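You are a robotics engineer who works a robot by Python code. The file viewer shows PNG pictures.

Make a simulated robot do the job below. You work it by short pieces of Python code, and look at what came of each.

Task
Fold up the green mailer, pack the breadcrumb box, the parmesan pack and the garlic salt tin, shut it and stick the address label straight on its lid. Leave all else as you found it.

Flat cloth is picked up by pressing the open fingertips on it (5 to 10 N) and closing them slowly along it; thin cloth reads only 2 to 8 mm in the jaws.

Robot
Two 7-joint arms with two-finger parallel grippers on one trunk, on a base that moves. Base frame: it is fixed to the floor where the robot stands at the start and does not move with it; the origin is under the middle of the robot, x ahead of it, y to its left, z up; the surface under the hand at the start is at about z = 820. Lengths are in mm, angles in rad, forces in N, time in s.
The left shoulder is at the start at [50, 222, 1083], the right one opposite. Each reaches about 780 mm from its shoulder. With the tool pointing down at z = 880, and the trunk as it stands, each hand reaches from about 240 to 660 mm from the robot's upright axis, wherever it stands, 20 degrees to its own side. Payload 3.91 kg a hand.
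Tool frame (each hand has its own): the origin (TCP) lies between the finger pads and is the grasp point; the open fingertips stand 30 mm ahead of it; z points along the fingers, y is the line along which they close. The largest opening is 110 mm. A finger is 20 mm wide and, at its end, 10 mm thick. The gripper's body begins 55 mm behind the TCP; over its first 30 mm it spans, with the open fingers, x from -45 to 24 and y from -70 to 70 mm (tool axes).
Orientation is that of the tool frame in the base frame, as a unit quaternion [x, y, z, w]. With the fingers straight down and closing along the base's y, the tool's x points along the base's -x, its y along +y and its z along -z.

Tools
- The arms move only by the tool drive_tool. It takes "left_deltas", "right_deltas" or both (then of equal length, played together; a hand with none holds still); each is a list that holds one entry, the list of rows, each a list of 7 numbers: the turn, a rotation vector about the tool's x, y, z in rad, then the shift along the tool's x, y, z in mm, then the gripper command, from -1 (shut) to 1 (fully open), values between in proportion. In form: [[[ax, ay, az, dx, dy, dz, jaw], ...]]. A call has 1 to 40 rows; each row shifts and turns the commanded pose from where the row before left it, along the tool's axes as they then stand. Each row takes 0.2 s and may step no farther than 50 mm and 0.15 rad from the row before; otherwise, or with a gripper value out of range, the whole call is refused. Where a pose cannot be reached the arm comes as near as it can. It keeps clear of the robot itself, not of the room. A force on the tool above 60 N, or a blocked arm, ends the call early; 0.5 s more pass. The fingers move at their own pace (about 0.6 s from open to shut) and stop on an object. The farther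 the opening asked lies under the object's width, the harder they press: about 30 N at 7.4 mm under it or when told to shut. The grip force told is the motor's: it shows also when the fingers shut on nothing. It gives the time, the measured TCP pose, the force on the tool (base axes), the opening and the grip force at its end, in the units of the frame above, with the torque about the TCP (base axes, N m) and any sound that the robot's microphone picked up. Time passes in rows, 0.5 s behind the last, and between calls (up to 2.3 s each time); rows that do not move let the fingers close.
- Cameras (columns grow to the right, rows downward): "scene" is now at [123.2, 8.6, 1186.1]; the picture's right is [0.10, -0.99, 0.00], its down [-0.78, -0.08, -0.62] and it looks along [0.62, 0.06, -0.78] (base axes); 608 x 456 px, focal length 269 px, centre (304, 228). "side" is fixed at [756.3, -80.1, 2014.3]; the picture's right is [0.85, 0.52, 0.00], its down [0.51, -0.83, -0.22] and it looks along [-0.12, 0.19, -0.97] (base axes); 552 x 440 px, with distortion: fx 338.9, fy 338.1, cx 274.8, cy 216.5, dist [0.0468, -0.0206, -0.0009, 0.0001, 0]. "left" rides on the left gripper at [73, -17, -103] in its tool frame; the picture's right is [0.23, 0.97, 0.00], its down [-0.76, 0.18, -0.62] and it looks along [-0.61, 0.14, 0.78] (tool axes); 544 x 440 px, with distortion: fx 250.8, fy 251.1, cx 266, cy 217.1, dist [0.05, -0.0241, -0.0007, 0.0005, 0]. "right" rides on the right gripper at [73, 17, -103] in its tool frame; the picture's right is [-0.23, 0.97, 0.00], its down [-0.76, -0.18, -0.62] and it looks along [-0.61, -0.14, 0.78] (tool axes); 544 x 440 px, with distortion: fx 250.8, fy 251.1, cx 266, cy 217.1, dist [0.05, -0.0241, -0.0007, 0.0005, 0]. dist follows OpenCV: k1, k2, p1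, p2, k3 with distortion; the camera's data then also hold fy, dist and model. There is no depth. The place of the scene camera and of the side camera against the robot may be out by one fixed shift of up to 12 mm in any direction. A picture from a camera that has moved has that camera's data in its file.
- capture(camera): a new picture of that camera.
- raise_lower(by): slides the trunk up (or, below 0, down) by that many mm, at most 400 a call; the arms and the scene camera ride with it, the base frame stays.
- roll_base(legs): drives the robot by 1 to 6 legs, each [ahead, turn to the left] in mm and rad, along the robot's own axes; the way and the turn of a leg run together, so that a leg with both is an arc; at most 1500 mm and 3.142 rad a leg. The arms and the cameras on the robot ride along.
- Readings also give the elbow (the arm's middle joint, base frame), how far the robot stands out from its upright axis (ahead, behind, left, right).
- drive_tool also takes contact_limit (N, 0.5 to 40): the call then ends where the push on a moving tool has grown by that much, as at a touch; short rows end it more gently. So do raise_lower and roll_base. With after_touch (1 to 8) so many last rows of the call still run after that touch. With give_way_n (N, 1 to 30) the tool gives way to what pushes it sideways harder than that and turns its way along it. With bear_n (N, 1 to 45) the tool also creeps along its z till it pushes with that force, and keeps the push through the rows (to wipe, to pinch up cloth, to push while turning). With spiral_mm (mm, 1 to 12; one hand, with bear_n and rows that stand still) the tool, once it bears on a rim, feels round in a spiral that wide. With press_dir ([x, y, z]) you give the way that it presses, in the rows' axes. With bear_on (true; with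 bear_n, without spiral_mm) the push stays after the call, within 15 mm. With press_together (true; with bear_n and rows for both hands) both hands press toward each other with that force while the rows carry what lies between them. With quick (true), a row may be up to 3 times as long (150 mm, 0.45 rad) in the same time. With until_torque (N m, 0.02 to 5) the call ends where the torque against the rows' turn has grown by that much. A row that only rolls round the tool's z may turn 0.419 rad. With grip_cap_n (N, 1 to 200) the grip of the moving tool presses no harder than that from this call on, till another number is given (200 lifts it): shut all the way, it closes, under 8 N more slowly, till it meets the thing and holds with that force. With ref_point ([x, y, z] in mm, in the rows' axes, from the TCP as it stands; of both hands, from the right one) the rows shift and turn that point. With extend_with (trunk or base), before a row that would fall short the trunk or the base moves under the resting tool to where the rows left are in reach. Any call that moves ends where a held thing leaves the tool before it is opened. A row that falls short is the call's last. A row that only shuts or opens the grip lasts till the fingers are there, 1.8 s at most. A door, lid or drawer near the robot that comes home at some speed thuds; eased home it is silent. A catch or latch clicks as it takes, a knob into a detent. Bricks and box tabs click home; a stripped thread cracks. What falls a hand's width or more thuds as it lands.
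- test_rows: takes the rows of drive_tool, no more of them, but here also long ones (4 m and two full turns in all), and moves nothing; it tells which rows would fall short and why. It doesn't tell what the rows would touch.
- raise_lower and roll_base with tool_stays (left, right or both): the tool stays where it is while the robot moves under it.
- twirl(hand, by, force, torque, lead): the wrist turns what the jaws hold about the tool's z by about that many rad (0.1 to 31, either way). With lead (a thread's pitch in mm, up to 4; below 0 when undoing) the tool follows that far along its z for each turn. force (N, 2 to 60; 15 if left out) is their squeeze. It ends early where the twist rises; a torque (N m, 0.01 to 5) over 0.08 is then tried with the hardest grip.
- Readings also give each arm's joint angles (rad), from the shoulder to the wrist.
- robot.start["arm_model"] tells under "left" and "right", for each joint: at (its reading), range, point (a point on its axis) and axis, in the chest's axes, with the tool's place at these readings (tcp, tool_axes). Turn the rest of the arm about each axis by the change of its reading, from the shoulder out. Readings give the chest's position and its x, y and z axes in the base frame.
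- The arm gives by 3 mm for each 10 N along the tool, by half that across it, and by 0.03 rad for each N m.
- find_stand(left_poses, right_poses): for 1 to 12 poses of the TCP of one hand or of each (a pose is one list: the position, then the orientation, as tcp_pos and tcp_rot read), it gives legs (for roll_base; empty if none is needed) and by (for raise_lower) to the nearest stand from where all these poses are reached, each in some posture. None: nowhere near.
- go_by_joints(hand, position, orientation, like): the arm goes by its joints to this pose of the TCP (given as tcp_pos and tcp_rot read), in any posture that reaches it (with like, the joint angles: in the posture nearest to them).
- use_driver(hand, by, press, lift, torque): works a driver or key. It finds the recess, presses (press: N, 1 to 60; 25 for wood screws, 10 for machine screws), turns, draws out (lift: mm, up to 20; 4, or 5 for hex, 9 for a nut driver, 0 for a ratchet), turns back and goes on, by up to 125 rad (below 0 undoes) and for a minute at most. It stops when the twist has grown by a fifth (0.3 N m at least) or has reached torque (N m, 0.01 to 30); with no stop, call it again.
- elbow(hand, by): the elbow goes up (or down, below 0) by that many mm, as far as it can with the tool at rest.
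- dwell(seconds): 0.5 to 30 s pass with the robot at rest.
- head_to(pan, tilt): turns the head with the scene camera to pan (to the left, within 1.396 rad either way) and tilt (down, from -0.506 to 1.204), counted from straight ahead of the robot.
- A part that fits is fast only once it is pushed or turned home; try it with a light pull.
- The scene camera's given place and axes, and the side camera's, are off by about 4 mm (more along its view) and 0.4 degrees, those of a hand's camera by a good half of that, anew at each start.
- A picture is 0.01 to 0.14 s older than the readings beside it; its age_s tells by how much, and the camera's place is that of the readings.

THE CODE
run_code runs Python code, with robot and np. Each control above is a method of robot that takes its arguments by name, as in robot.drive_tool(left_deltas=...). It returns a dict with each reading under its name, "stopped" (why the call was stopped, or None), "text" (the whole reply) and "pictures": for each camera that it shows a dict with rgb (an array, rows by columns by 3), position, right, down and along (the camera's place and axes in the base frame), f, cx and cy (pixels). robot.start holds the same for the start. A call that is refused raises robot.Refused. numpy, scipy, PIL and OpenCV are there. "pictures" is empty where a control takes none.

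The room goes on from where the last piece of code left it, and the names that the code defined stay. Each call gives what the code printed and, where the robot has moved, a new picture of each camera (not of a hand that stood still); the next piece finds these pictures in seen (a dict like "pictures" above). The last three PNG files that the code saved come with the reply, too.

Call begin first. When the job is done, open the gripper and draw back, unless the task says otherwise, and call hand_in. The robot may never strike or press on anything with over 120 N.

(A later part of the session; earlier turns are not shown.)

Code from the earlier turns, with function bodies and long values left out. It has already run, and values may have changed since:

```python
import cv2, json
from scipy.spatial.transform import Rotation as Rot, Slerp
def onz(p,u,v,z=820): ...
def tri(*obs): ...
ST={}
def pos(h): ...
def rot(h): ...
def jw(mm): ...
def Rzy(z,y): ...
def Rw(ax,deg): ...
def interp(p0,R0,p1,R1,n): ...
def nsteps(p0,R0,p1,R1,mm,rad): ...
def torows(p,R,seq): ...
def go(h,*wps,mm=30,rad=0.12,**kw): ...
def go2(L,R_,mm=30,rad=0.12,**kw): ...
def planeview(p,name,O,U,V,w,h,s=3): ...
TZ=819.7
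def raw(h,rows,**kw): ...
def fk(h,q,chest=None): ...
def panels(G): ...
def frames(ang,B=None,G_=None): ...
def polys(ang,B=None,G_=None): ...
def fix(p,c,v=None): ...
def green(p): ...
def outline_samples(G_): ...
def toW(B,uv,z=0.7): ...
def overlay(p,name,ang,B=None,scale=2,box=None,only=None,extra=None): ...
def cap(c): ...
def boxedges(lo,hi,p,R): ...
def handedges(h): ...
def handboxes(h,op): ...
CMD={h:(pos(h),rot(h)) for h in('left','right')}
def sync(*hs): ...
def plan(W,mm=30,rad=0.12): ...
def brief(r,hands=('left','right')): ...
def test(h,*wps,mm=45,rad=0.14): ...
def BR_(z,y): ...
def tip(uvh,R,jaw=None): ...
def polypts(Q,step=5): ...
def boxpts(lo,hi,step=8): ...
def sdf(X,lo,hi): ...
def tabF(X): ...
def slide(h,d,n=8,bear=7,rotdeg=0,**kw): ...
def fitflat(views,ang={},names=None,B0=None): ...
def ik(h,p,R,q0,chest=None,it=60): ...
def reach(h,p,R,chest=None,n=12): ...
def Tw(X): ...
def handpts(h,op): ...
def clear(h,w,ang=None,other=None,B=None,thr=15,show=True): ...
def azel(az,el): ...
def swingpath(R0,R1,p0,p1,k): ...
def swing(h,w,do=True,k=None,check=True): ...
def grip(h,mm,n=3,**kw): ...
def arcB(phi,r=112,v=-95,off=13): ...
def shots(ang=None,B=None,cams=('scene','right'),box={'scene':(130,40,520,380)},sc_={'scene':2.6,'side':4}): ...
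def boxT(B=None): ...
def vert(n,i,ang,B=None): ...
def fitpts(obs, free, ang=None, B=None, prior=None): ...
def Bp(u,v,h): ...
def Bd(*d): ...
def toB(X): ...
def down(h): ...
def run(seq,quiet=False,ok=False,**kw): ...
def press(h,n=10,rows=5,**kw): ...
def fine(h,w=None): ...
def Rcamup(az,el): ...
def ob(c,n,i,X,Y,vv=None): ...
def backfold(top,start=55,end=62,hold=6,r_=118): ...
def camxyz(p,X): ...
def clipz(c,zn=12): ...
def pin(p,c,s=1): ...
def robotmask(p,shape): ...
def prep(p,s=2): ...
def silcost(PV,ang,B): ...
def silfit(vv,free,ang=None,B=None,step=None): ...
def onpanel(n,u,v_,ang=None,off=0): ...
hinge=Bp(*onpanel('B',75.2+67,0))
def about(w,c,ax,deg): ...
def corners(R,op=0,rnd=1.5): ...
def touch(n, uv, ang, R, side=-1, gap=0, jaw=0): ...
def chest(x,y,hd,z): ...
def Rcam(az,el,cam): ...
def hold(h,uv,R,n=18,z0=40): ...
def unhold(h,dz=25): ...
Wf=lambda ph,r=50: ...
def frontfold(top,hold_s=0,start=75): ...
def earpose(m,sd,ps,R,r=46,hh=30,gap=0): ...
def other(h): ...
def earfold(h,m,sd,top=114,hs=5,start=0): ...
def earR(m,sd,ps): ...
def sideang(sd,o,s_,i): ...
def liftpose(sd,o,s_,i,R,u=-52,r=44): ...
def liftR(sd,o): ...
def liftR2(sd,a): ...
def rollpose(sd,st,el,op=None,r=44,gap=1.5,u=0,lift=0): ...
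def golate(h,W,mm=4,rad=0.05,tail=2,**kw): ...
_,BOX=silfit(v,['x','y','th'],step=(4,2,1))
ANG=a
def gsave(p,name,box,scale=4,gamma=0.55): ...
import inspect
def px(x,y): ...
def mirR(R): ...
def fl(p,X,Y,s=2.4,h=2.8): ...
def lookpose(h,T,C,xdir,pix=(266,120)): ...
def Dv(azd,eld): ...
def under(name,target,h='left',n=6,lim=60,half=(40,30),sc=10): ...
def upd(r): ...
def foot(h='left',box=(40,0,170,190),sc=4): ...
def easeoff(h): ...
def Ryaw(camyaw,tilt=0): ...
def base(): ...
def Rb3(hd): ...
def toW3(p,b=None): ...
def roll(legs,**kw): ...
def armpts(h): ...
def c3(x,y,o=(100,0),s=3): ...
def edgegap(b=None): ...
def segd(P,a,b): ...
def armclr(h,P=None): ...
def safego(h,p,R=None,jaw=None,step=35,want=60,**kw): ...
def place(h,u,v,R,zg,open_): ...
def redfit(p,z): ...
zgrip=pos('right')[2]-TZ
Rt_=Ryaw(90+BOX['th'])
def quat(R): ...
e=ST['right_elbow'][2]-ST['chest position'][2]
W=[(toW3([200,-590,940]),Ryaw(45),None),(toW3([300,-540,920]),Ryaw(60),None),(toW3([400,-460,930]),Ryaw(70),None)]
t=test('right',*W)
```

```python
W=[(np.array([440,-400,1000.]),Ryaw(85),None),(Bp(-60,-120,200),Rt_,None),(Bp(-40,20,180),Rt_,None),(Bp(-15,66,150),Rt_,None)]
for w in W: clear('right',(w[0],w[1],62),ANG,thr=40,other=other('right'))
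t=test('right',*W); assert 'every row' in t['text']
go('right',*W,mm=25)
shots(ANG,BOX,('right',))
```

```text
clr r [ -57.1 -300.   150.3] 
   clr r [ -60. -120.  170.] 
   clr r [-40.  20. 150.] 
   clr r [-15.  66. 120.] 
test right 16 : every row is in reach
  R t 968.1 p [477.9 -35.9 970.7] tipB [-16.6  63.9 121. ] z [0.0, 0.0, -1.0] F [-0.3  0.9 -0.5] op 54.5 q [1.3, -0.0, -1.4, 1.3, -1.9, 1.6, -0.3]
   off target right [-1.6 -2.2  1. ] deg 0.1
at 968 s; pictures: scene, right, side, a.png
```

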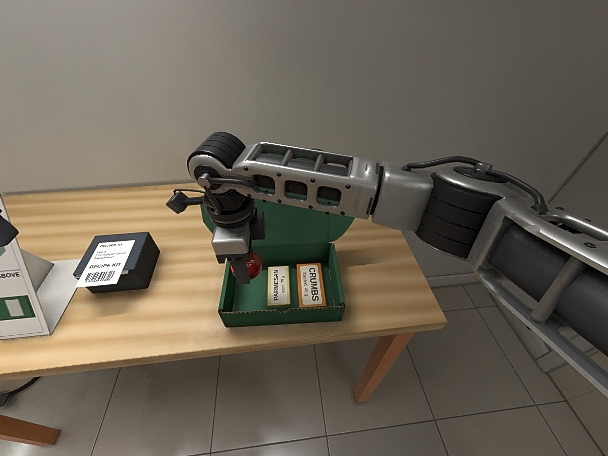

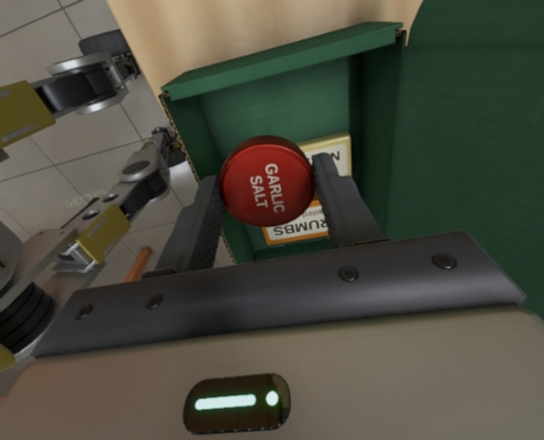

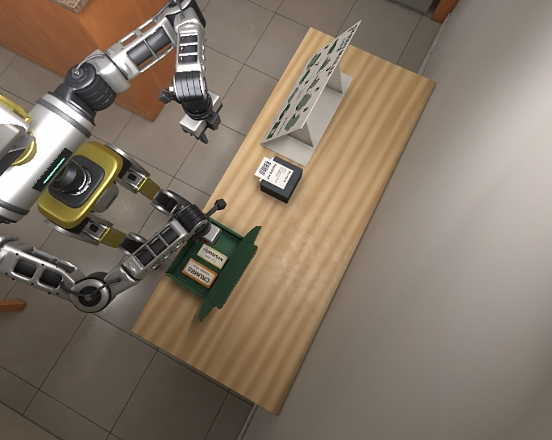

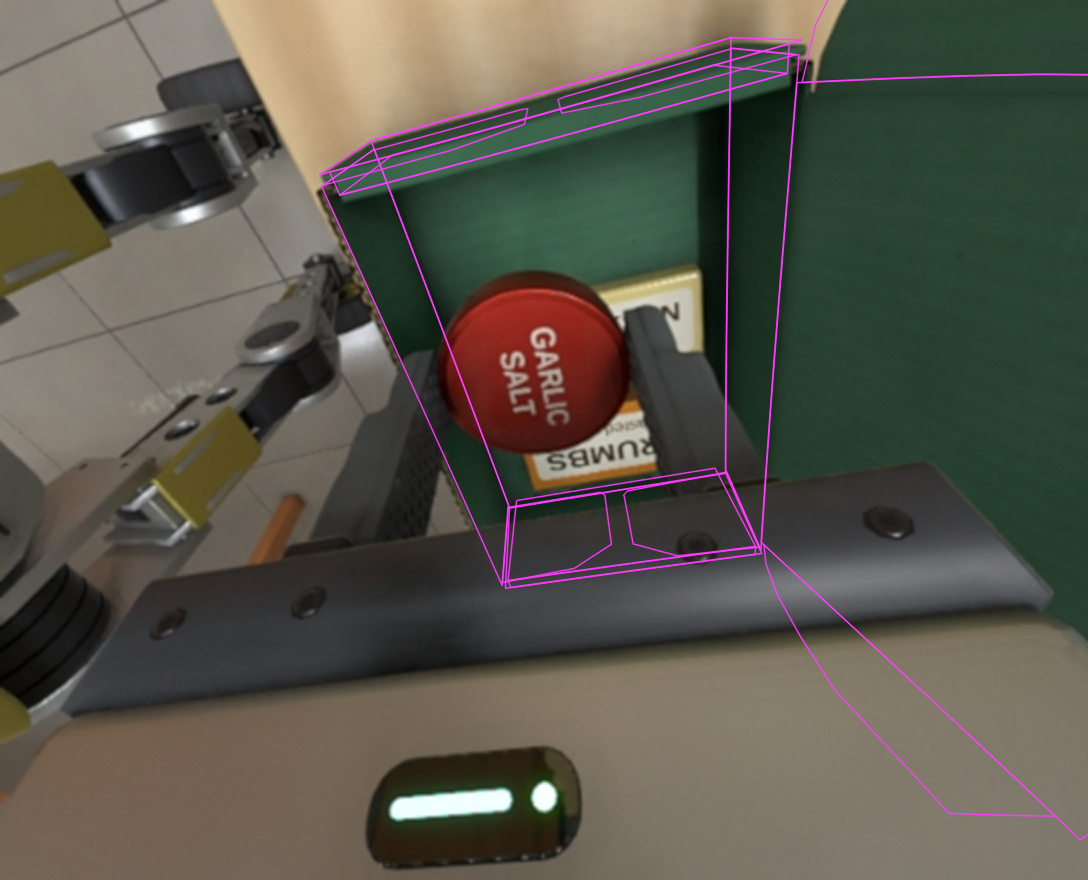

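```python
pr=cap('right')
ztop=pos('right')[2]-zgrip+15
im=pr['rgb'].astype(int); m=((im[...,0]>2.2*im[...,1])&(im[...,0]>2.2*im[...,2])&(im[...,0]>25)).astype(np.uint8)
cs,_=cv2.findContours(m,cv2.RETR_EXTERNAL,cv2.CHAIN_APPROX_NONE); c=max(cs,key=cv2.contourArea)[:,0]
P=np.array([toB(onz(pr,u,v,ztop)) for u,v in c]); print(P.min(0),P.max(0),toB(pos('right')))
off=P[:,1].min()+27.5-toB(pos('right'))[1]; print('offset',off)
print('parm edge',toB(onz(pr,697/2,266/2,TZ+10)),toB(onz(pr,610/2,287/2,TZ+10)))
place('right',0,66.5-off,Rt_,zgrip,63)
pp3=cap('right'); gsave(pp3,'a.png',(40,0,500,260),2.4,0.7)
```

```text
[-42.1  36.9 131.8] [ 11.1  91.6 131.8] [-16.7  63.8 151. ]
offset 0.6315061587047879
parm edge [58.9 33.3 10. ] [16.8 32.7 10. ]
   off target right [ 0.2 -2.8 -0.1] deg 0.2
   off target right [ 0.2 -3.   0.2] deg 0.1
  R t 970.0 p [494.3 -34.  944.2] tipB [-0.2 65.6 94.5] z [0.0, -0.0, -1.0] F [-1.   0.6 -0.9] op 54.5 q [1.2, -0.1, -1.5, 1.2, -1.9, 1.6, -0.4]
  R t 972.9 p [493.2 -32.4 884.5] tipB [-1.3 67.2 34.8] z [0.0, -0.0, -1.0] F [ 0.   0.4 -1.2] op 54.5 q [1.2, -0.1, -1.5, 1.1, -2.0, 1.4, -0.4]
  R t 973.9 p [494.7 -33.1 869. ] tipB [ 0.2 66.5 19.3] z [0.0, -0.0, -1.0] F [0.3 0.5 1.2] op 54.5 q [1.1, -0.1, -1.5, 1.0, -2.0, 1.4, -0.4]
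STOPPED: stopped in row 9 (right hand): the force on the tool changed by as much as was asked; the commanded pose now lies on the row's line, as far along as the tool got
  R t 976.2 p [494.  -34.6 857. ] tipB [-0.5 65.   7.3] z [0.0, 0.0, -1.0] F [-0.7  0.1 -0.4] op 54.5 q [1.1, -0.1, -1.6, 1.0, -2.0, 1.4, -0.4]
   off target right [-1.9  0.5  6.1] deg 0.3
bottom at 3.1000000000000227
  R t 977.5 p [494.  -34.7 857. ] tipB [-0.5 64.9  7.3] z [0.0, 0.0, -1.0] F [ 0.3  0.  -0.7] op 63.6 q [1.1, -0.1, -1.6, 1.0, -2.0, 1.4, -0.4]
   off target right [-0.5  3.  -0.1] deg 0.1
at 980 s; pictures: scene, right, side, a.png
```

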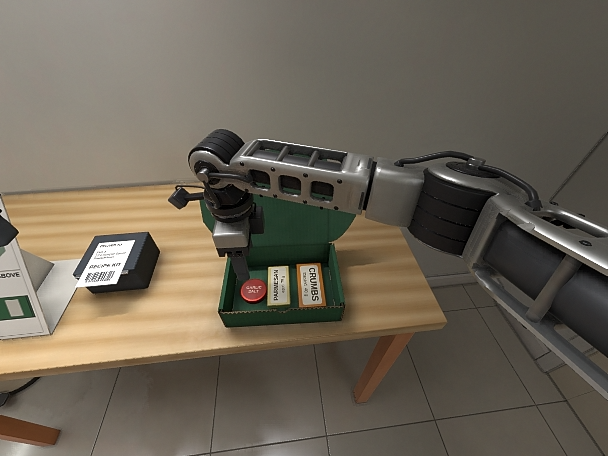

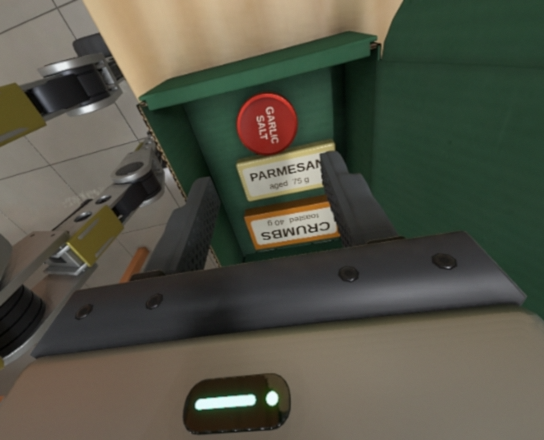

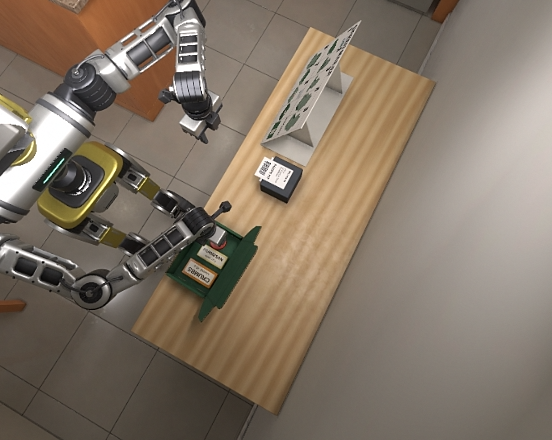

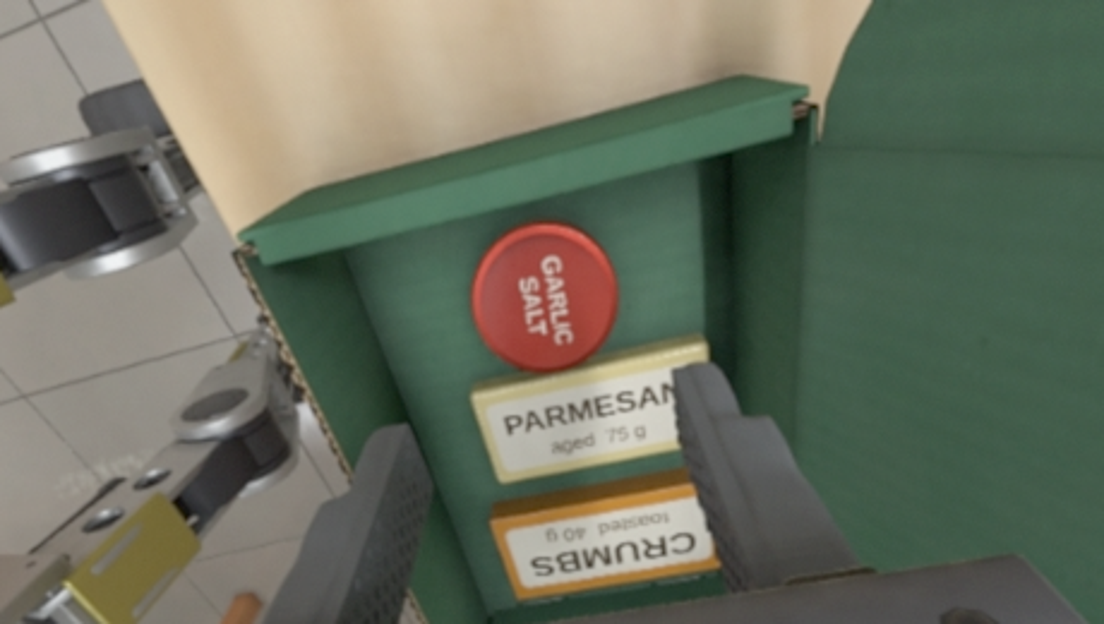

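```python
go('right',(Bp(-50,40,190),None,None),(Bp(-70,-190,190),Ryaw(150),40),quiet=True)
upd(robot.raise_lower(by=-90)); sync()
go('left',(Bp(-70,200,190),Ryaw(200),0),quiet=True)
ps=cap('scene'); pr=cap('right'); pl=cap('left'); pside=cap('side')
a_,b_=silfit({'scene':ps,'right':pr,'left':pl,'side':pside},['x','y','th','lid'],ANG)
BOX.update(b_); ANG.update(a_)
overlay(ps,'a.png',ANG,BOX,4,(180,100,430,350)); overlay(pr,'b.png',ANG,BOX,2); overlay(pl,'c.png',ANG,BOX,2)
print(ST['chest position'],base())
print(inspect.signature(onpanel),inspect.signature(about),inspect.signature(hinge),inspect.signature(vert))
F_=frames(ANG); print(type(F_),F_['lid'])
```

```text
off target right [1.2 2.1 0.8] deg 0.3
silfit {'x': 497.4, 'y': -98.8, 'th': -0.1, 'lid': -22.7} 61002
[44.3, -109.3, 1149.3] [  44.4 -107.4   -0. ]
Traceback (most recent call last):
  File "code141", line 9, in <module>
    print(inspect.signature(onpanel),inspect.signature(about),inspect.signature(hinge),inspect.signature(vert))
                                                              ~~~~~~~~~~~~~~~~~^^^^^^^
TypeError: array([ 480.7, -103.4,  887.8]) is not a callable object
at 986 s; pictures: scene, right, left, side, a.png, b.png, c.png
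```

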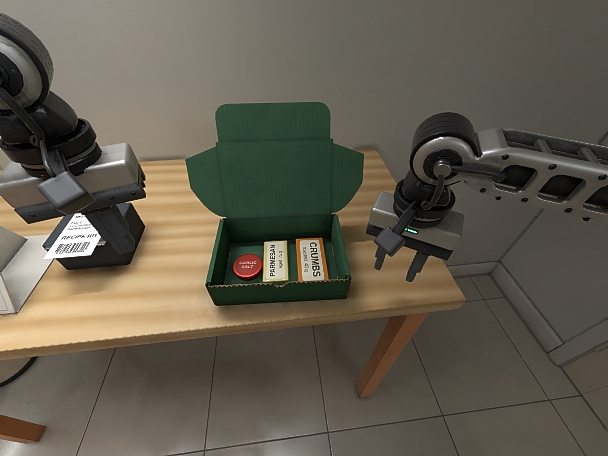

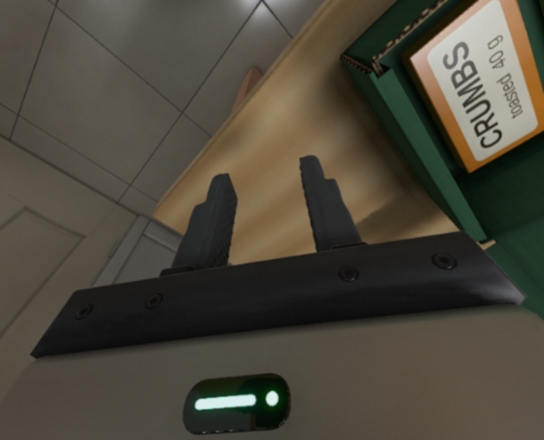

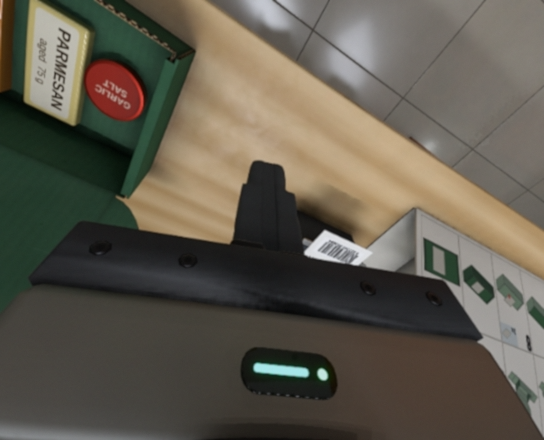

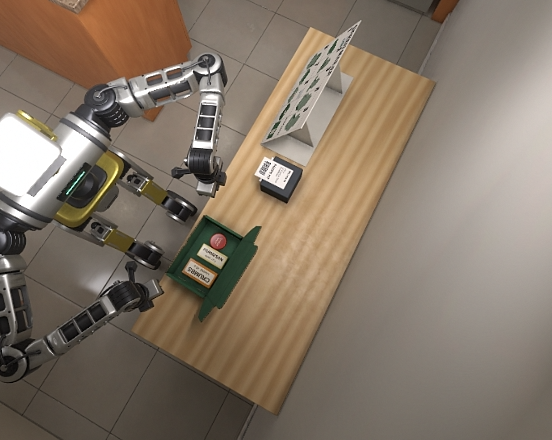

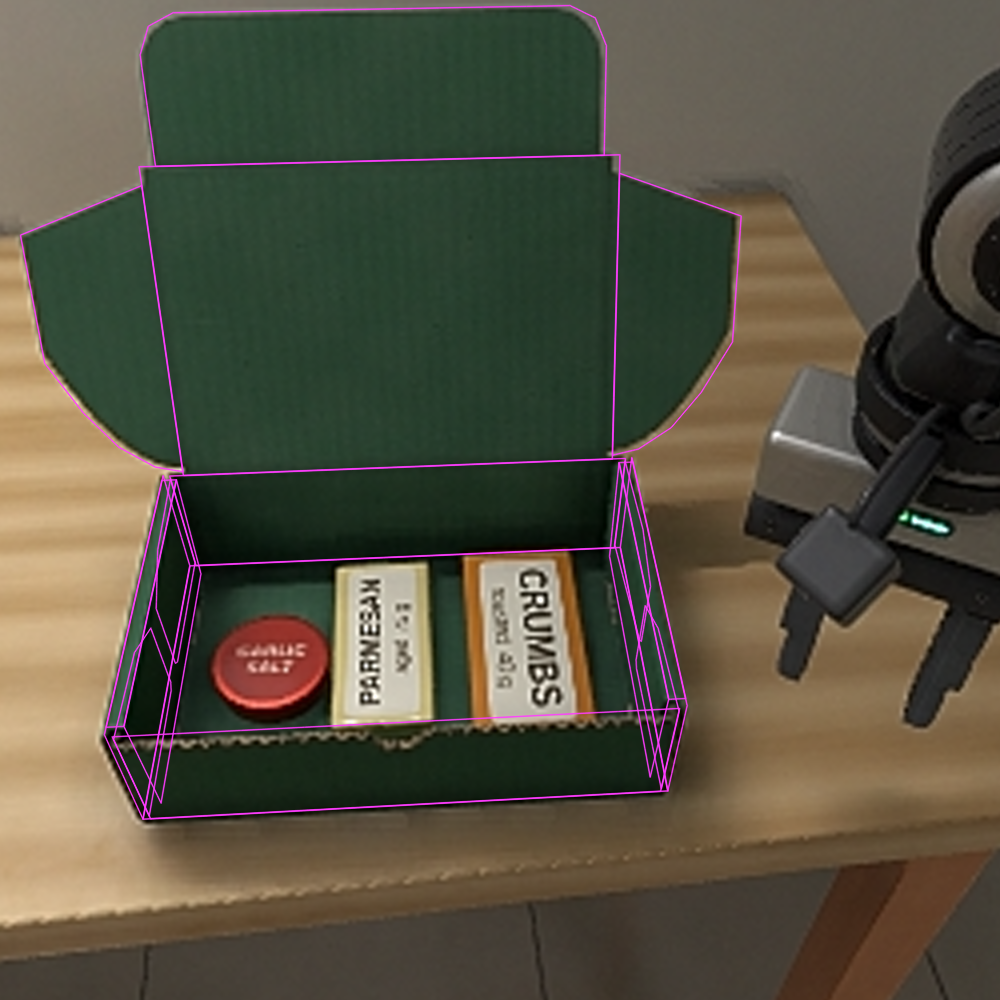

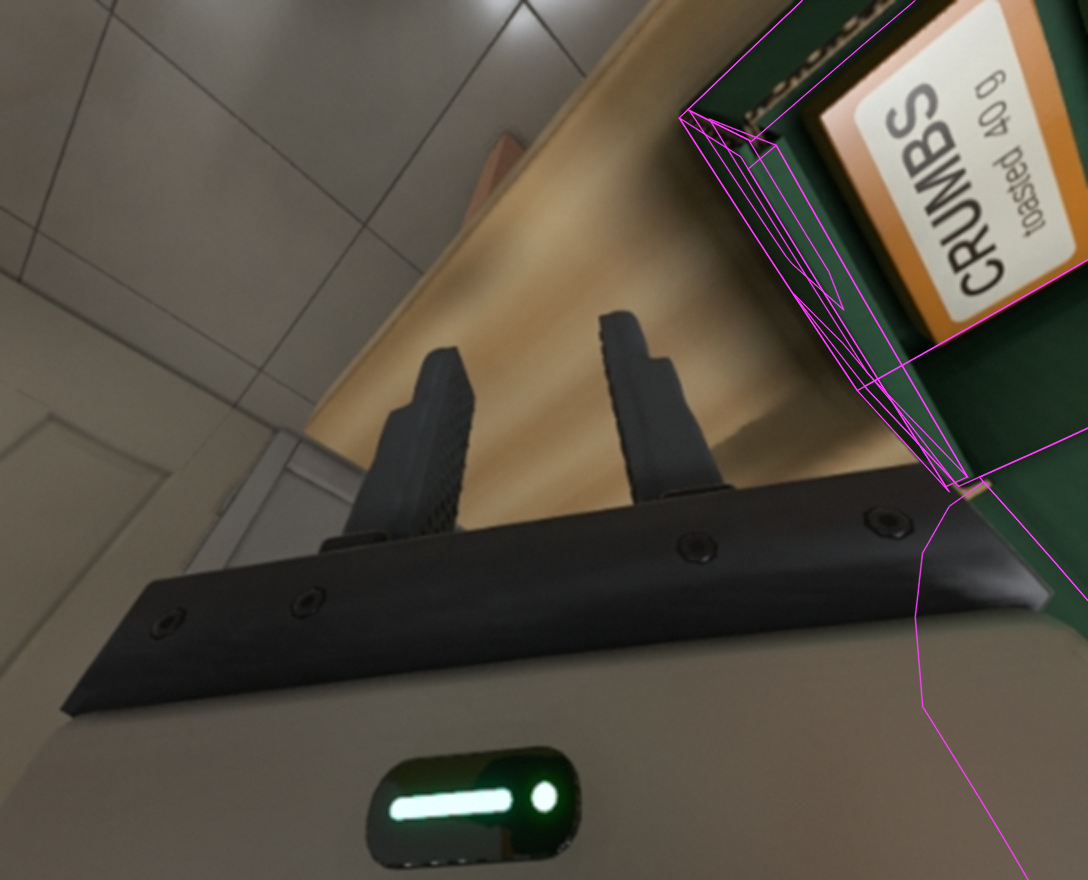

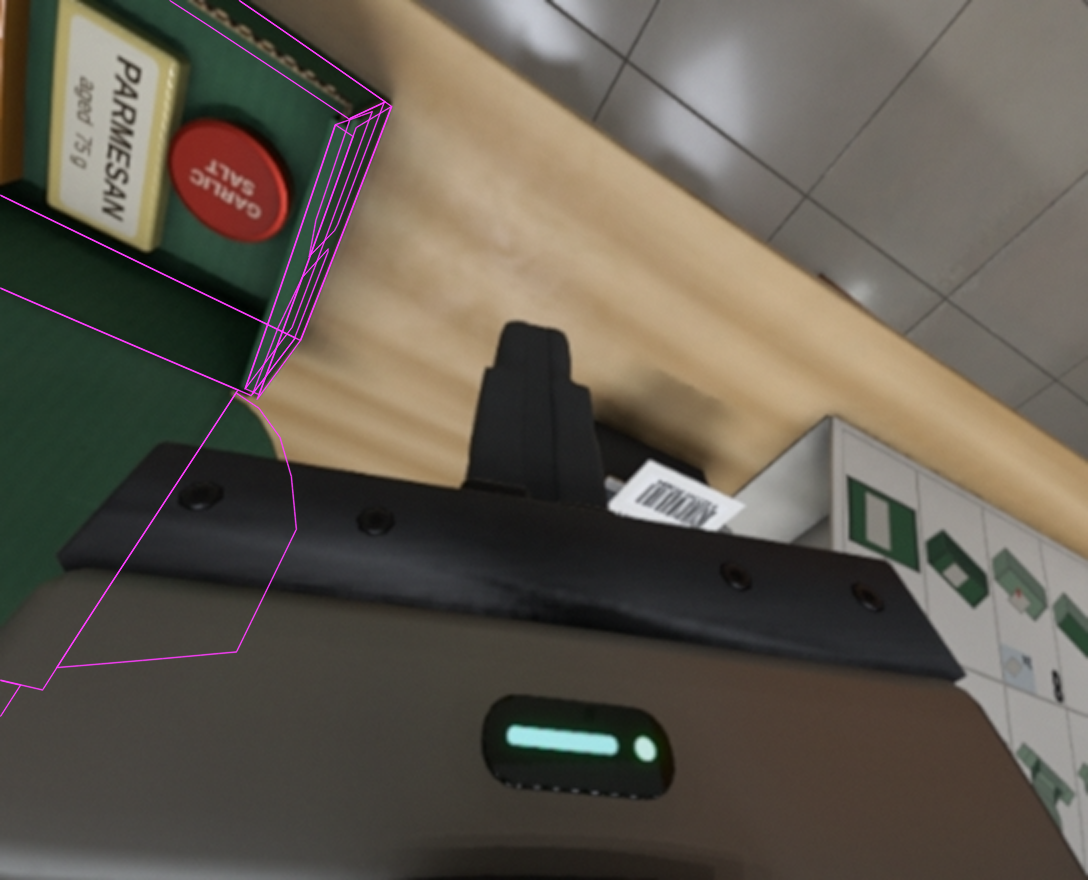

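```python
BOX.update(x=496.0,y=-99.0,th=0.1); ANG['F']=87.5
HU,HH=74.6,68.6
def lidax(a):
    a=np.radians(a+0.5); return np.array([-np.sin(a),0,np.cos(a)]),np.array([-np.cos(a),0,-np.sin(a)])
VV=np.array([0,1.,0])
def mk(P,z,x,jaw=None):
    z=Bd(*z); x=Bd(*x); z=z/np.linalg.norm(z); x=x-z*(x@z); x/=np.linalg.norm(x)
    R=np.column_stack([x,np.cross(z,x),z]); return (Bp(*P)-30*z,R,jaw)
def tuckpinch(a,th,v=-55,d=24,tilt=25,back=0,jaw=None,dr=0):
    er,en=lidax(a); t=np.radians(th); td=np.cos(t)*er+np.sin(t)*en
    k=np.radians(tilt); z=-td*np.cos(k)+VV*np.sin(k); x=td*np.sin(k)+VV*np.cos(k)
    P=np.array([HU,v,HH])+(146.2+dr)*er+d*td-back*z
    return mk(P,z,x,jaw)
def wingpinch(s,a,th,r=95,d=20,k=50,back=0,jaw=None,dr=0):
    er,en=lidax(a); t=np.radians(th); wd=np.cos(t)*s*VV+np.sin(t)*en
    k=np.radians(k); z=-(np.cos(k)*er+np.sin(k)*wd); x=np.sin(k)*er-np.cos(k)*wd
    P=np.array([HU,107*s,HH])+(r+dr)*er+d*wd-back*z
    return mk(P,z,x,jaw)
def A_(**k): a=dict(ANG); a.update(k); return a
print('check',onpanel('tuck',288.3+24,-55,A_(tuck=40)),tuckpinch(ANG['lid'],40)[0]+30*tuckpinch(ANG['lid'],40)[1][:,2])
for bx in (70,130):
    ch=chest(bx,-107,0,1150); print('base',bx)
    for nm,h,w in [('t0b','right',tuckpinch(-22.7,0,back=55)),('t0','right',tuckpinch(-22.7,0)),('t15','right',tuckpinch(15,0)),('t92','right',tuckpinch(-8,92)),
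                   ('wr0b','right',wingpinch(-1,-8,0,back=60)),('wr92','right',wingpinch(-1,-8,92)),('wr45','right',wingpinch(-1,44,92)),('wr45b','right',wingpinch(-1,44,92,back=70)),
                   ('wl0b','left',wingpinch(1,-8,0,back=60)),('wl45','left',wingpinch(1,44,92))]:
        rr=reach(h,w[0],w[1],ch,n=6); print('  ',nm,rr[:3],np.round(rr[3]) if rr[0] else '')
```

```text
check [122.4 -55.  226.4] [ 618.5 -153.8 1046.5]
base 70
   t0b (np.False_, -0.12, [1.8, 0.1, -1.4, 0.3, -1.0, 1.9, -1.0]) 
   t0 (np.False_, -0.05, [1.6, 0.0, -1.1, 0.4, -1.4, 1.9, -1.0]) 
   t15 (np.True_, 0.62, [1.6, 0.7, -1.3, 1.9, -1.5, 1.3, -0.4]) [ 363. -502. 1164.]
   t92 (np.True_, 0.18, [0.8, 0.7, -1.1, 2.3, -0.2, -1.0, 2.8]) [ 290. -519.  995.]
   wr0b (np.True_, 0.67, [1.6, 0.8, -1.7, 1.2, -0.6, 1.3, -1.2]) [ 335. -536. 1165.]
   wr92 (np.True_, 0.4, [1.5, 0.6, -1.6, 2.1, -2.3, 1.6, 1.5]) [ 374. -485. 1144.]
   wr45 (np.True_, 0.31, [0.6, 0.6, -1.6, 2.2, 2.1, 1.6, 1.6]) [ 265. -488.  943.]
   wr45b (np.True_, 0.22, [0.5, 0.6, -1.7, 2.3, 1.9, 1.7, 1.5]) [ 238. -484.  924.]
   wl0b (np.True_, 0.64, [1.6, 0.9, -1.6, 1.2, -0.7, 1.4, -1.2]) [ 330.  327. 1163.]
   wl45 (np.True_, 0.28, [0.6, 0.7, -1.6, 2.2, 2.1, 1.6, 1.6]) [258. 288. 950.]
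base 130
   t0b (np.True_, 0.23, [1.9, 0.2, -2.0, 0.7, 2.6, -1.8, 2.2]) [ 460. -369. 1245.]
   t0 (np.True_, 0.42, [1.9, 0.3, -2.0, 0.9, -0.6, 1.6, -0.9]) [ 460. -390. 1235.]
   t15 (np.True_, 0.38, [1.6, 0.8, -1.3, 2.1, -1.5, 1.3, -0.2]) [ 409. -519. 1171.]
   t92 (np.True_, 0.02, [0.7, 0.8, -1.2, 2.5, -0.3, -1.1, 2.8]) [ 334. -526.  988.]
   wr0b (np.True_, 0.78, [1.7, 1.0, -1.7, 1.6, -0.7, 1.2, -1.1]) [ 351. -573. 1167.]
   wr92 (np.True_, 0.18, [1.6, 0.6, -1.6, 2.3, -2.3, 1.7, 1.7]) [ 433. -488. 1146.]
   wr45 (np.True_, 0.21, [0.5, 0.6, -1.7, 2.3, 1.9, 1.7, 1.5]) [ 307. -486.  930.]
   wr45b (np.True_, 0.14, [0.4, 0.6, -1.9, 2.3, 1.7, 1.9, 1.5]) [ 278. -476.  910.]
   wl0b (np.True_, 0.75, [1.7, 1.1, -1.7, 1.6, -0.7, 1.3, -1.2]) [ 344.  364. 1164.]
   wl45 (np.True_, 0.18, [0.5, 0.7, -1.7, 2.3, 1.9, 1.7, 1.6]) [300. 288. 939.]
at 986 s; pictures: none, as the robot has not moved
```

```python
TP=dict(v=-66,d=29,tilt=66)
for bx in (45,85):
    ch=chest(bx,-107,0,1150); print('base',bx)
    for nm,w in [('t0b',tuckpinch(-22.7,0,back=60,**TP)),('t0',tuckpinch(-22.7,0,**TP)),('t15',tuckpinch(17,0,**TP)),('t45',tuckpinch(-8,45,**TP)),('t92',tuckpinch(-8,92,**TP))]:
        rr=reach('right',w[0],w[1],ch,n=6); print('  ',nm,rr[:3],np.round(rr[3]) if rr[0] else '')
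for a,th in [(-22.7,0),(17,0),(-8,45),(-8,92)]:
    w=tuckpinch(a,th,jaw=3,**TP); clear('right',w,A_(lid=a,tuck=th),thr=25)
for a,th in [(-8,0),(-8,50),(-8,93),(20,93),(44,93)]:
    for s,h in ((-1,'right'),(1,'left')):
        w=wingpinch(s,a,th,jaw=3); clear(h,w,A_(lid=a,tuck=64,wl=th,wr=th),thr=25)
```

```text
base 45
   t0b (np.False_, -0.02, [1.6, 0.2, -1.3, 0.0, -0.7, 1.9, -1.3]) 
   t0 (np.True_, 0.46, [1.5, 0.3, -1.5, 0.5, -0.4, 1.5, -1.2]) [ 385. -400. 1140.]
   t15 (np.True_, 0.73, [1.0, 0.9, -0.9, 1.8, -1.1, 1.0, -1.1]) [ 280. -543. 1055.]
   t45 (np.True_, 0.86, [1.1, 0.8, -1.0, 1.7, -1.1, 0.8, -1.5]) [ 293. -534. 1062.]
   t92 (np.True_, 0.42, [1.4, 1.0, -1.7, 1.8, 0.4, 0.4, 2.6]) [ 276. -564. 1119.]
base 85
   t0b (np.True_, 0.5, [1.6, 0.6, -1.5, 0.8, -0.4, 1.5, -1.1]) [ 397. -473. 1148.]
   t0 (np.True_, 0.68, [1.5, 0.5, -1.5, 1.0, -0.4, 1.3, -1.1]) [ 400. -465. 1139.]
   t15 (np.True_, 0.55, [1.0, 1.0, -0.9, 2.0, -1.1, 0.9, -1.1]) [ 297. -565. 1064.]
   t45 (np.True_, 0.67, [1.1, 0.9, -1.1, 1.8, -1.0, 0.7, -1.5]) [ 310. -559. 1074.]
   t92 (np.True_, 0.45, [1.3, 1.1, -1.6, 2.0, 0.4, 0.3, 2.6]) [ 290. -581. 1109.]
   clr r [140.8 -66.  230.8] tip/tuck:1 fin/tuck:1 tip/lid:20
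   clr r [ 21.9 -66.  235.7] tip/tuck:1 fin/tuck:1 tip/lid:20
   clr r [ 76.  -66.  236.6] tip/tuck:1 fin/tuck:1 tip/lid:20
   clr r [ 64.8 -66.  216.3] tip/tuck:1 fin/tuck:1 body/wr:18 tip/lid:20
   clr r [  87.  -127.   162.8] tip/wr:1 fin/wr:1 tip/lid:14
   clr l [ 87.  127.  162.8] tip/wl:1 fin/wl:1 tip/lid:14
   clr r [  71.8 -119.9  164.8] tip/wr:1 fin/wr:1 tip/lid:14
   clr l [ 71.8 119.9 164.8] fin/wl:1 tip/wl:1 tip/lid:14
   clr r [  67.2 -106.   165.4] fin/wr:1 tip/wr:1 body/tuck:13 tip/lid:13
   clr l [ 67.2 106.  165.4] tip/wl:1 fin/wl:1 body/tuck:13 tip/lid:13
   clr r [  22.6 -106.   150.6] fin/wr:1 tip/wr:1 body/tuck:12 tip/lid:13
   clr l [ 22.6 106.  150.6] tip/wl:1 fin/wl:1 body/tuck:12 tip/lid:13
   clr r [  -6.2 -106.   122.4] tip/wr:1 fin/wr:1 body/F:9 body/eFr:11 body/tuck:12 tip/lid:13 body/or:13 body/sr:16 body/ir:16
   clr l [ -6.2 106.  122.4] tip/wl:1 fin/wl:1 body/F:9 body/eFl:11 body/tuck:12 tip/lid:13 body/ol:13 body/sl:16 body/il:16
at 986 s; pictures: none, as the robot has not moved
```

```python
roll([[40,0]])
Rh_=Ryaw(200)
wh=tip((-50,113,72),Rh_,0)
clear('left',wh,A_(lid=13),thr=40)
go('left',tip((-50,113,100),Rh_,0),quiet=True); fine('left')
c=CMD['left'][0].copy()
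r=go('left',(c+np.array([0,0,-40]),None,None),mm=4,contact_limit=3,ok=True)
r=press('left',18,rows=6,bear_on=True)
w0=tuckpinch(ANG['lid'],0,back=65,jaw=30,**TP)
clear('right',w0,ANG,thr=40)
go('right',(Bp(-20,-280,230),None,None),quiet=True)
swing('right',(w0[0]+Bd(-10,-30,10),w0[1],30))
go('right',w0); fine('right')
shots(ANG,BOX,('right',))
```

```text
base [83.0, -109.9, -0.004] stopped None L [ 462.  100. 1009.] R [ 465. -289.  920.] out [433.0, 293.0, 520.0, 496.0]
   clr l [-50. 113.  72.] tip/sl:4 tip/ol:4 tip/il:4 tip/eFl:6 joint/tuck:15 tip/F:17 fin/sl:30 fin/ol:30 fin/il:30 body/lid:32 wrist/tuck:32 body/tuck:32 fin/eFl:32 fin/F:34
   off target left [ 2.3 -0.6 -1.9] deg 0.4
   off target left [ 2.7  0.3 -0.9] deg 0.3
  L t 989.4 p [444.1  14.3 950.5] tipB [-51.6 113.3 100.8] z [0.0, -0.0, -1.0] F [-0.3 -0.9  0. ] op 0.0 q [1.5, 0.7, -1.5, 2.1, -1.6, 1.6, -1.4]
STOPPED: stopped in row 9 (left hand): the force on the tool changed by as much as was asked; the commanded pose now lies on the row's line, as far along as the tool got
  L t 991.7 p [445.9  14.8 921.7] tipB [-49.8 113.8  72. ] z [0.0, -0.0, -1.0] F [-1.9  0.   0.7] op 0.0 q [1.4, 0.7, -1.5, 2.1, -1.7, 1.6, -1.4]
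   off target left [ 0.1  0.9 12. ] deg 0.4
  L t 993.0 p [443.3  12.8 920.8] tipB [-52.3 111.6  71.1] z [0.01, -0.01, -1.0] F [-0.1  0.4 16.9] op 0.0 q [1.4, 0.7, -1.5, 2.1, -1.7, 1.6, -1.4]
   off target left [-2.6 -2.  -0.9] deg 0.4
   clr r [ 150.7 -125.4  255.3] tip/tuck:31
   off target right [-2.6  0.6  1.3] deg 0.2
  R t 998.3 p [ 641.4 -281.1 1100. ] tipB [ 140.5 -154.9  269. ] z [-0.15, 0.91, -0.38] F [0.4 0.  0.2] op 30.2 q [1.4, 0.6, -1.0, 0.8, -0.8, 1.7, -1.0]
   off target right [-0.2  0.4  3.7] deg 0.2
  R t 999.0 p [ 650.2 -249.4 1088.6] tipB [ 149.4 -123.3  257.6] z [-0.15, 0.91, -0.38] F [-0.3  0.1 -0.2] op 30.2 q [1.4, 0.5, -1.0, 0.8, -0.8, 1.6, -1.0]
   off target right [-1.3  2.1  2.3] deg 0.2
   off target right [-1.4  1.8  2.3] deg 0.2
  R t 1000.1 p [ 652.6 -252.  1086.8] tipB [ 151.8 -125.8  255.8] z [-0.15, 0.91, -0.38] F [-0.1 -0.1  0.3] op 30.2 q [1.4, 0.5, -1.0, 0.8, -0.8, 1.6, -1.0]
at 1000 s; pictures: scene, right, left, side, a.png
```

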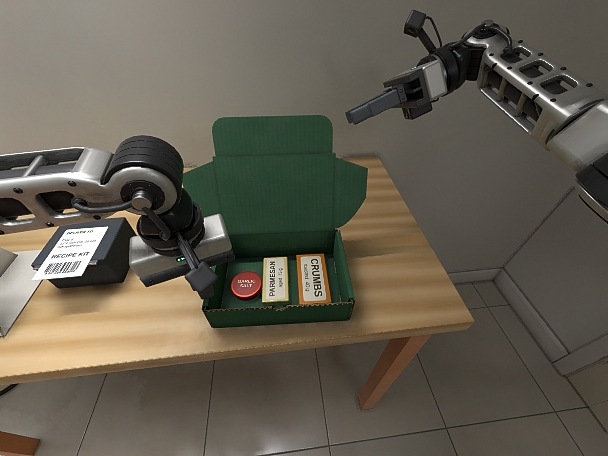

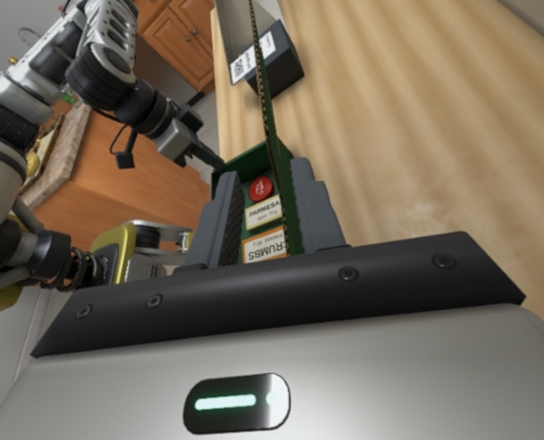

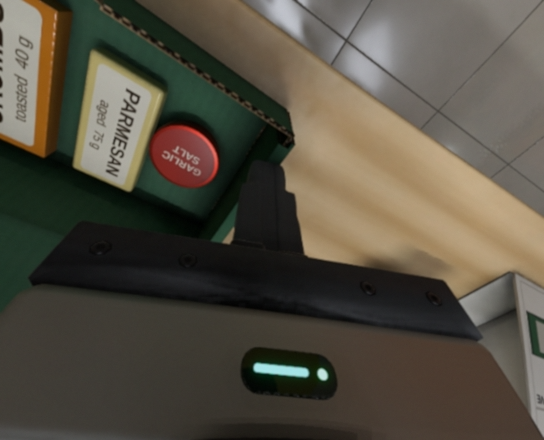

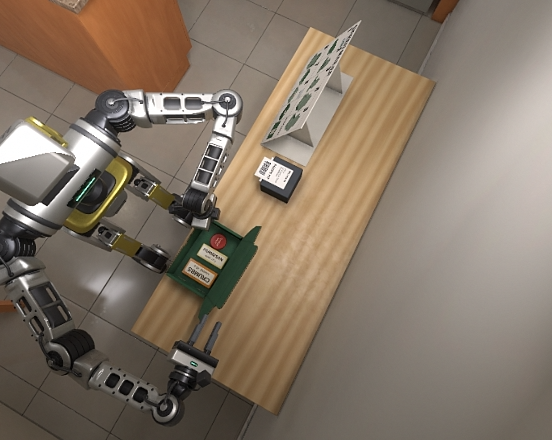

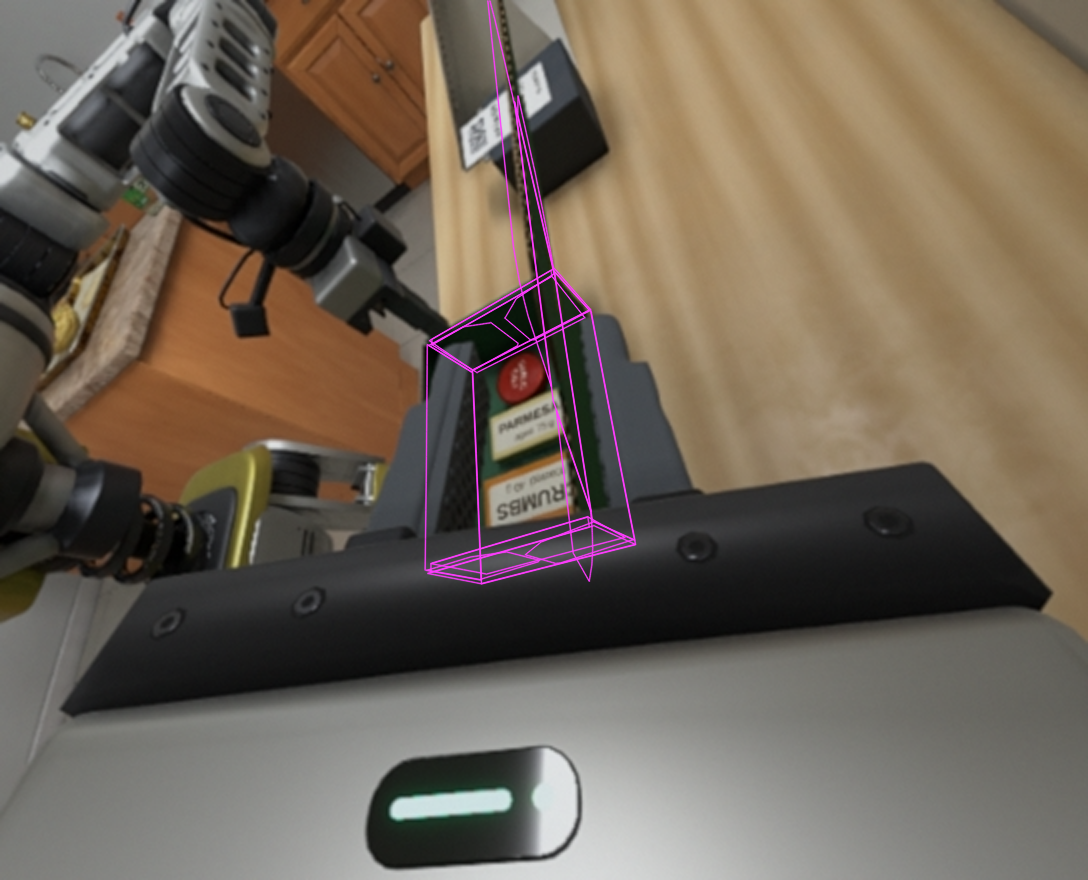

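```python
ANG['lid']=-23.4; ANG['tuck']=0
a0=ANG['lid']
go('right',tuckpinch(a0,0,back=30,**TP),tuckpinch(a0,0,**TP),mm=10,contact_limit=3); fine('right')
grip('right',0,n=6,grip_cap_n=20)
W=[tuckpinch(a,0,**TP) for a in np.linspace(a0,12,10)[1:]]
W2=[tuckpinch(a,0,**TP) for a in np.linspace(12,-9,5)[1:]]+[tuckpinch(-9,t,**TP) for t in np.linspace(0,94,14)[1:]]
t=test('right',*(W+W2))
if 'every row' in t['text']:
    r=go('right',*W,mm=12,rad=0.06)
    r=upd(robot.dwell(seconds=4)); print(ST['right_wrist_force'],ST['right_wrist_torque'],ST['left_wrist_force'])
    shots(A_(lid=12),BOX,('scene',))
```

```text
R t 1003.1 p [ 646.5 -194.  1061.1] tipB [145.5 -67.9 230.2] z [-0.16, 0.91, -0.37] F [ 0.  -0.7 -0.8] op 30.2 q [1.3, 0.4, -1.1, 0.9, -0.8, 1.5, -0.9]
   off target right [ 2.8 -1.9  0.2] deg 0.1
   off target right [ 2.7 -1.8  0.4] deg 0.1
  R t 1004.2 p [ 642.9 -191.5 1060.4] tipB [141.9 -65.4 229.5] z [-0.16, 0.91, -0.37] F [0.6 0.2 0.1] op 30.2 q [1.3, 0.5, -1.1, 0.9, -0.8, 1.5, -0.9]
  R t 1006.5 p [ 643.2 -191.7 1060.1] tipB [142.3 -65.5 229.2] z [-0.16, 0.91, -0.37] F [ 0.5 -1.7  1.5] op 2.3 q [1.3, 0.4, -1.1, 0.9, -0.8, 1.5, -0.9]
test right 26 : every row is in reach
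  R t 1010.4 p [ 530.3 -191.  1070.6] tipB [ 36.9 -64.7 239. ] z [0.09, 0.91, -0.4] F [ 1.3  0.3 -0.5] op 2.3 q [1.1, 0.9, -0.9, 1.9, -1.1, 0.9, -1.0]
[0.0, -0.1, -1.0] [-0.05, 0.03, -0.05] [0.2, 0.6, 17.4]
at 1014 s; pictures: scene, right, side, a.png
```

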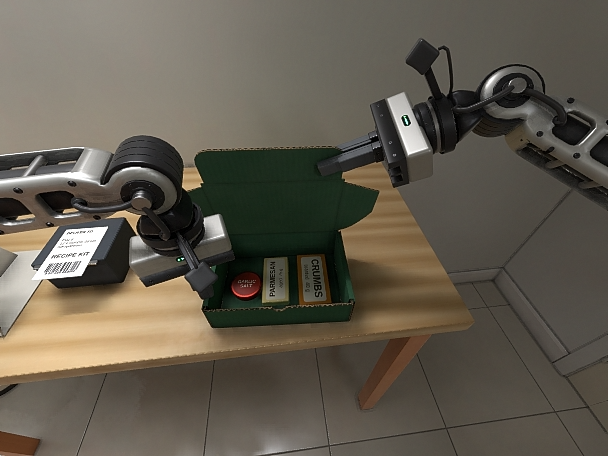

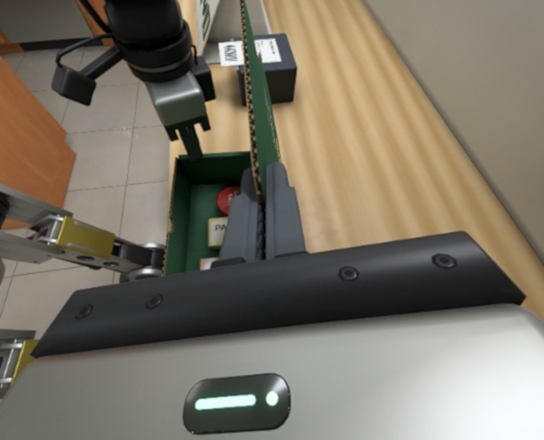

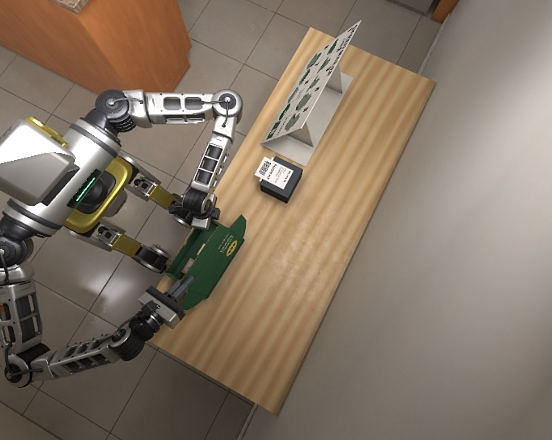

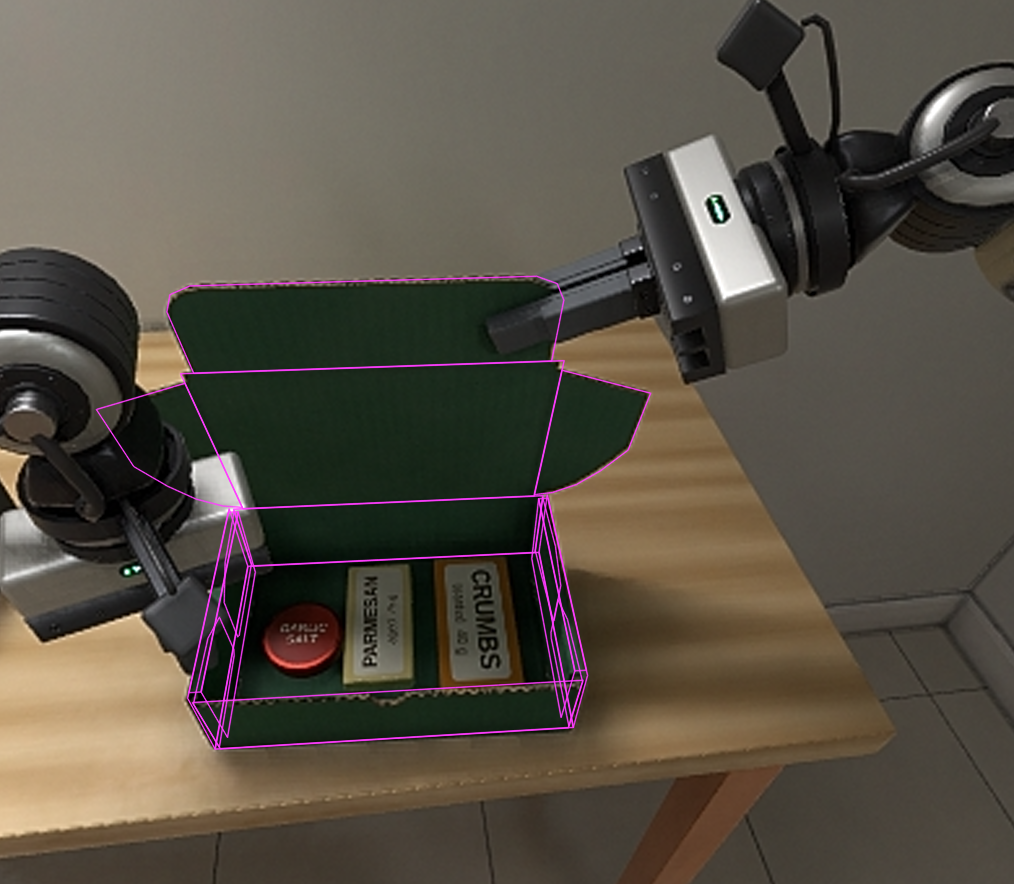

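```python
r=robot.dwell(seconds=2); upd(r); print(r['right_mean force'],r['right_wrist_torque'])
r=go('right',*W2[:4],mm=12,rad=0.06)
r=robot.dwell(seconds=1); upd(r); print(r['right_mean force'],r['right_wrist_torque'])
r=go('right',*W2[4:],mm=12,rad=0.09)
for i in range(2):
    r=robot.dwell(seconds=2); upd(r); print(r['right_mean force'],r['right_wrist_torque'])
shots(A_(lid=-9,tuck=94),BOX,('scene',))
```

```text
[0.79, -0.55, -1.06] [-0.02, 0.01, -0.06]
  R t 1018.4 p [ 597.8 -191.2 1072.4] tipB [ 99.7 -65.  240.7] z [-0.06, 0.91, -0.4] F [-0.8 -0.9 -1.4] op 2.3 q [1.2, 0.7, -1.0, 1.4, -0.9, 1.2, -0.9]
[-0.55, -0.47, -1.15] [-0.04, 0.02, 0.01]
  R t 1024.9 p [ 550.3 -191.4 1036.8] tipB [ 66.2 -65.  216.2] z [0.4, 0.92, -0.03] F [-0.2  0.8  3. ] op 2.3 q [0.5, 0.8, -0.6, 1.9, -1.2, 0.5, -2.4]
[-0.97, 0.53, 3.23] [0.06, 0.04, 0.33]
[-0.83, 0.22, 2.82] [0.0, 0.03, 0.34]
at 1029 s; pictures: scene, right, side, a.png
```

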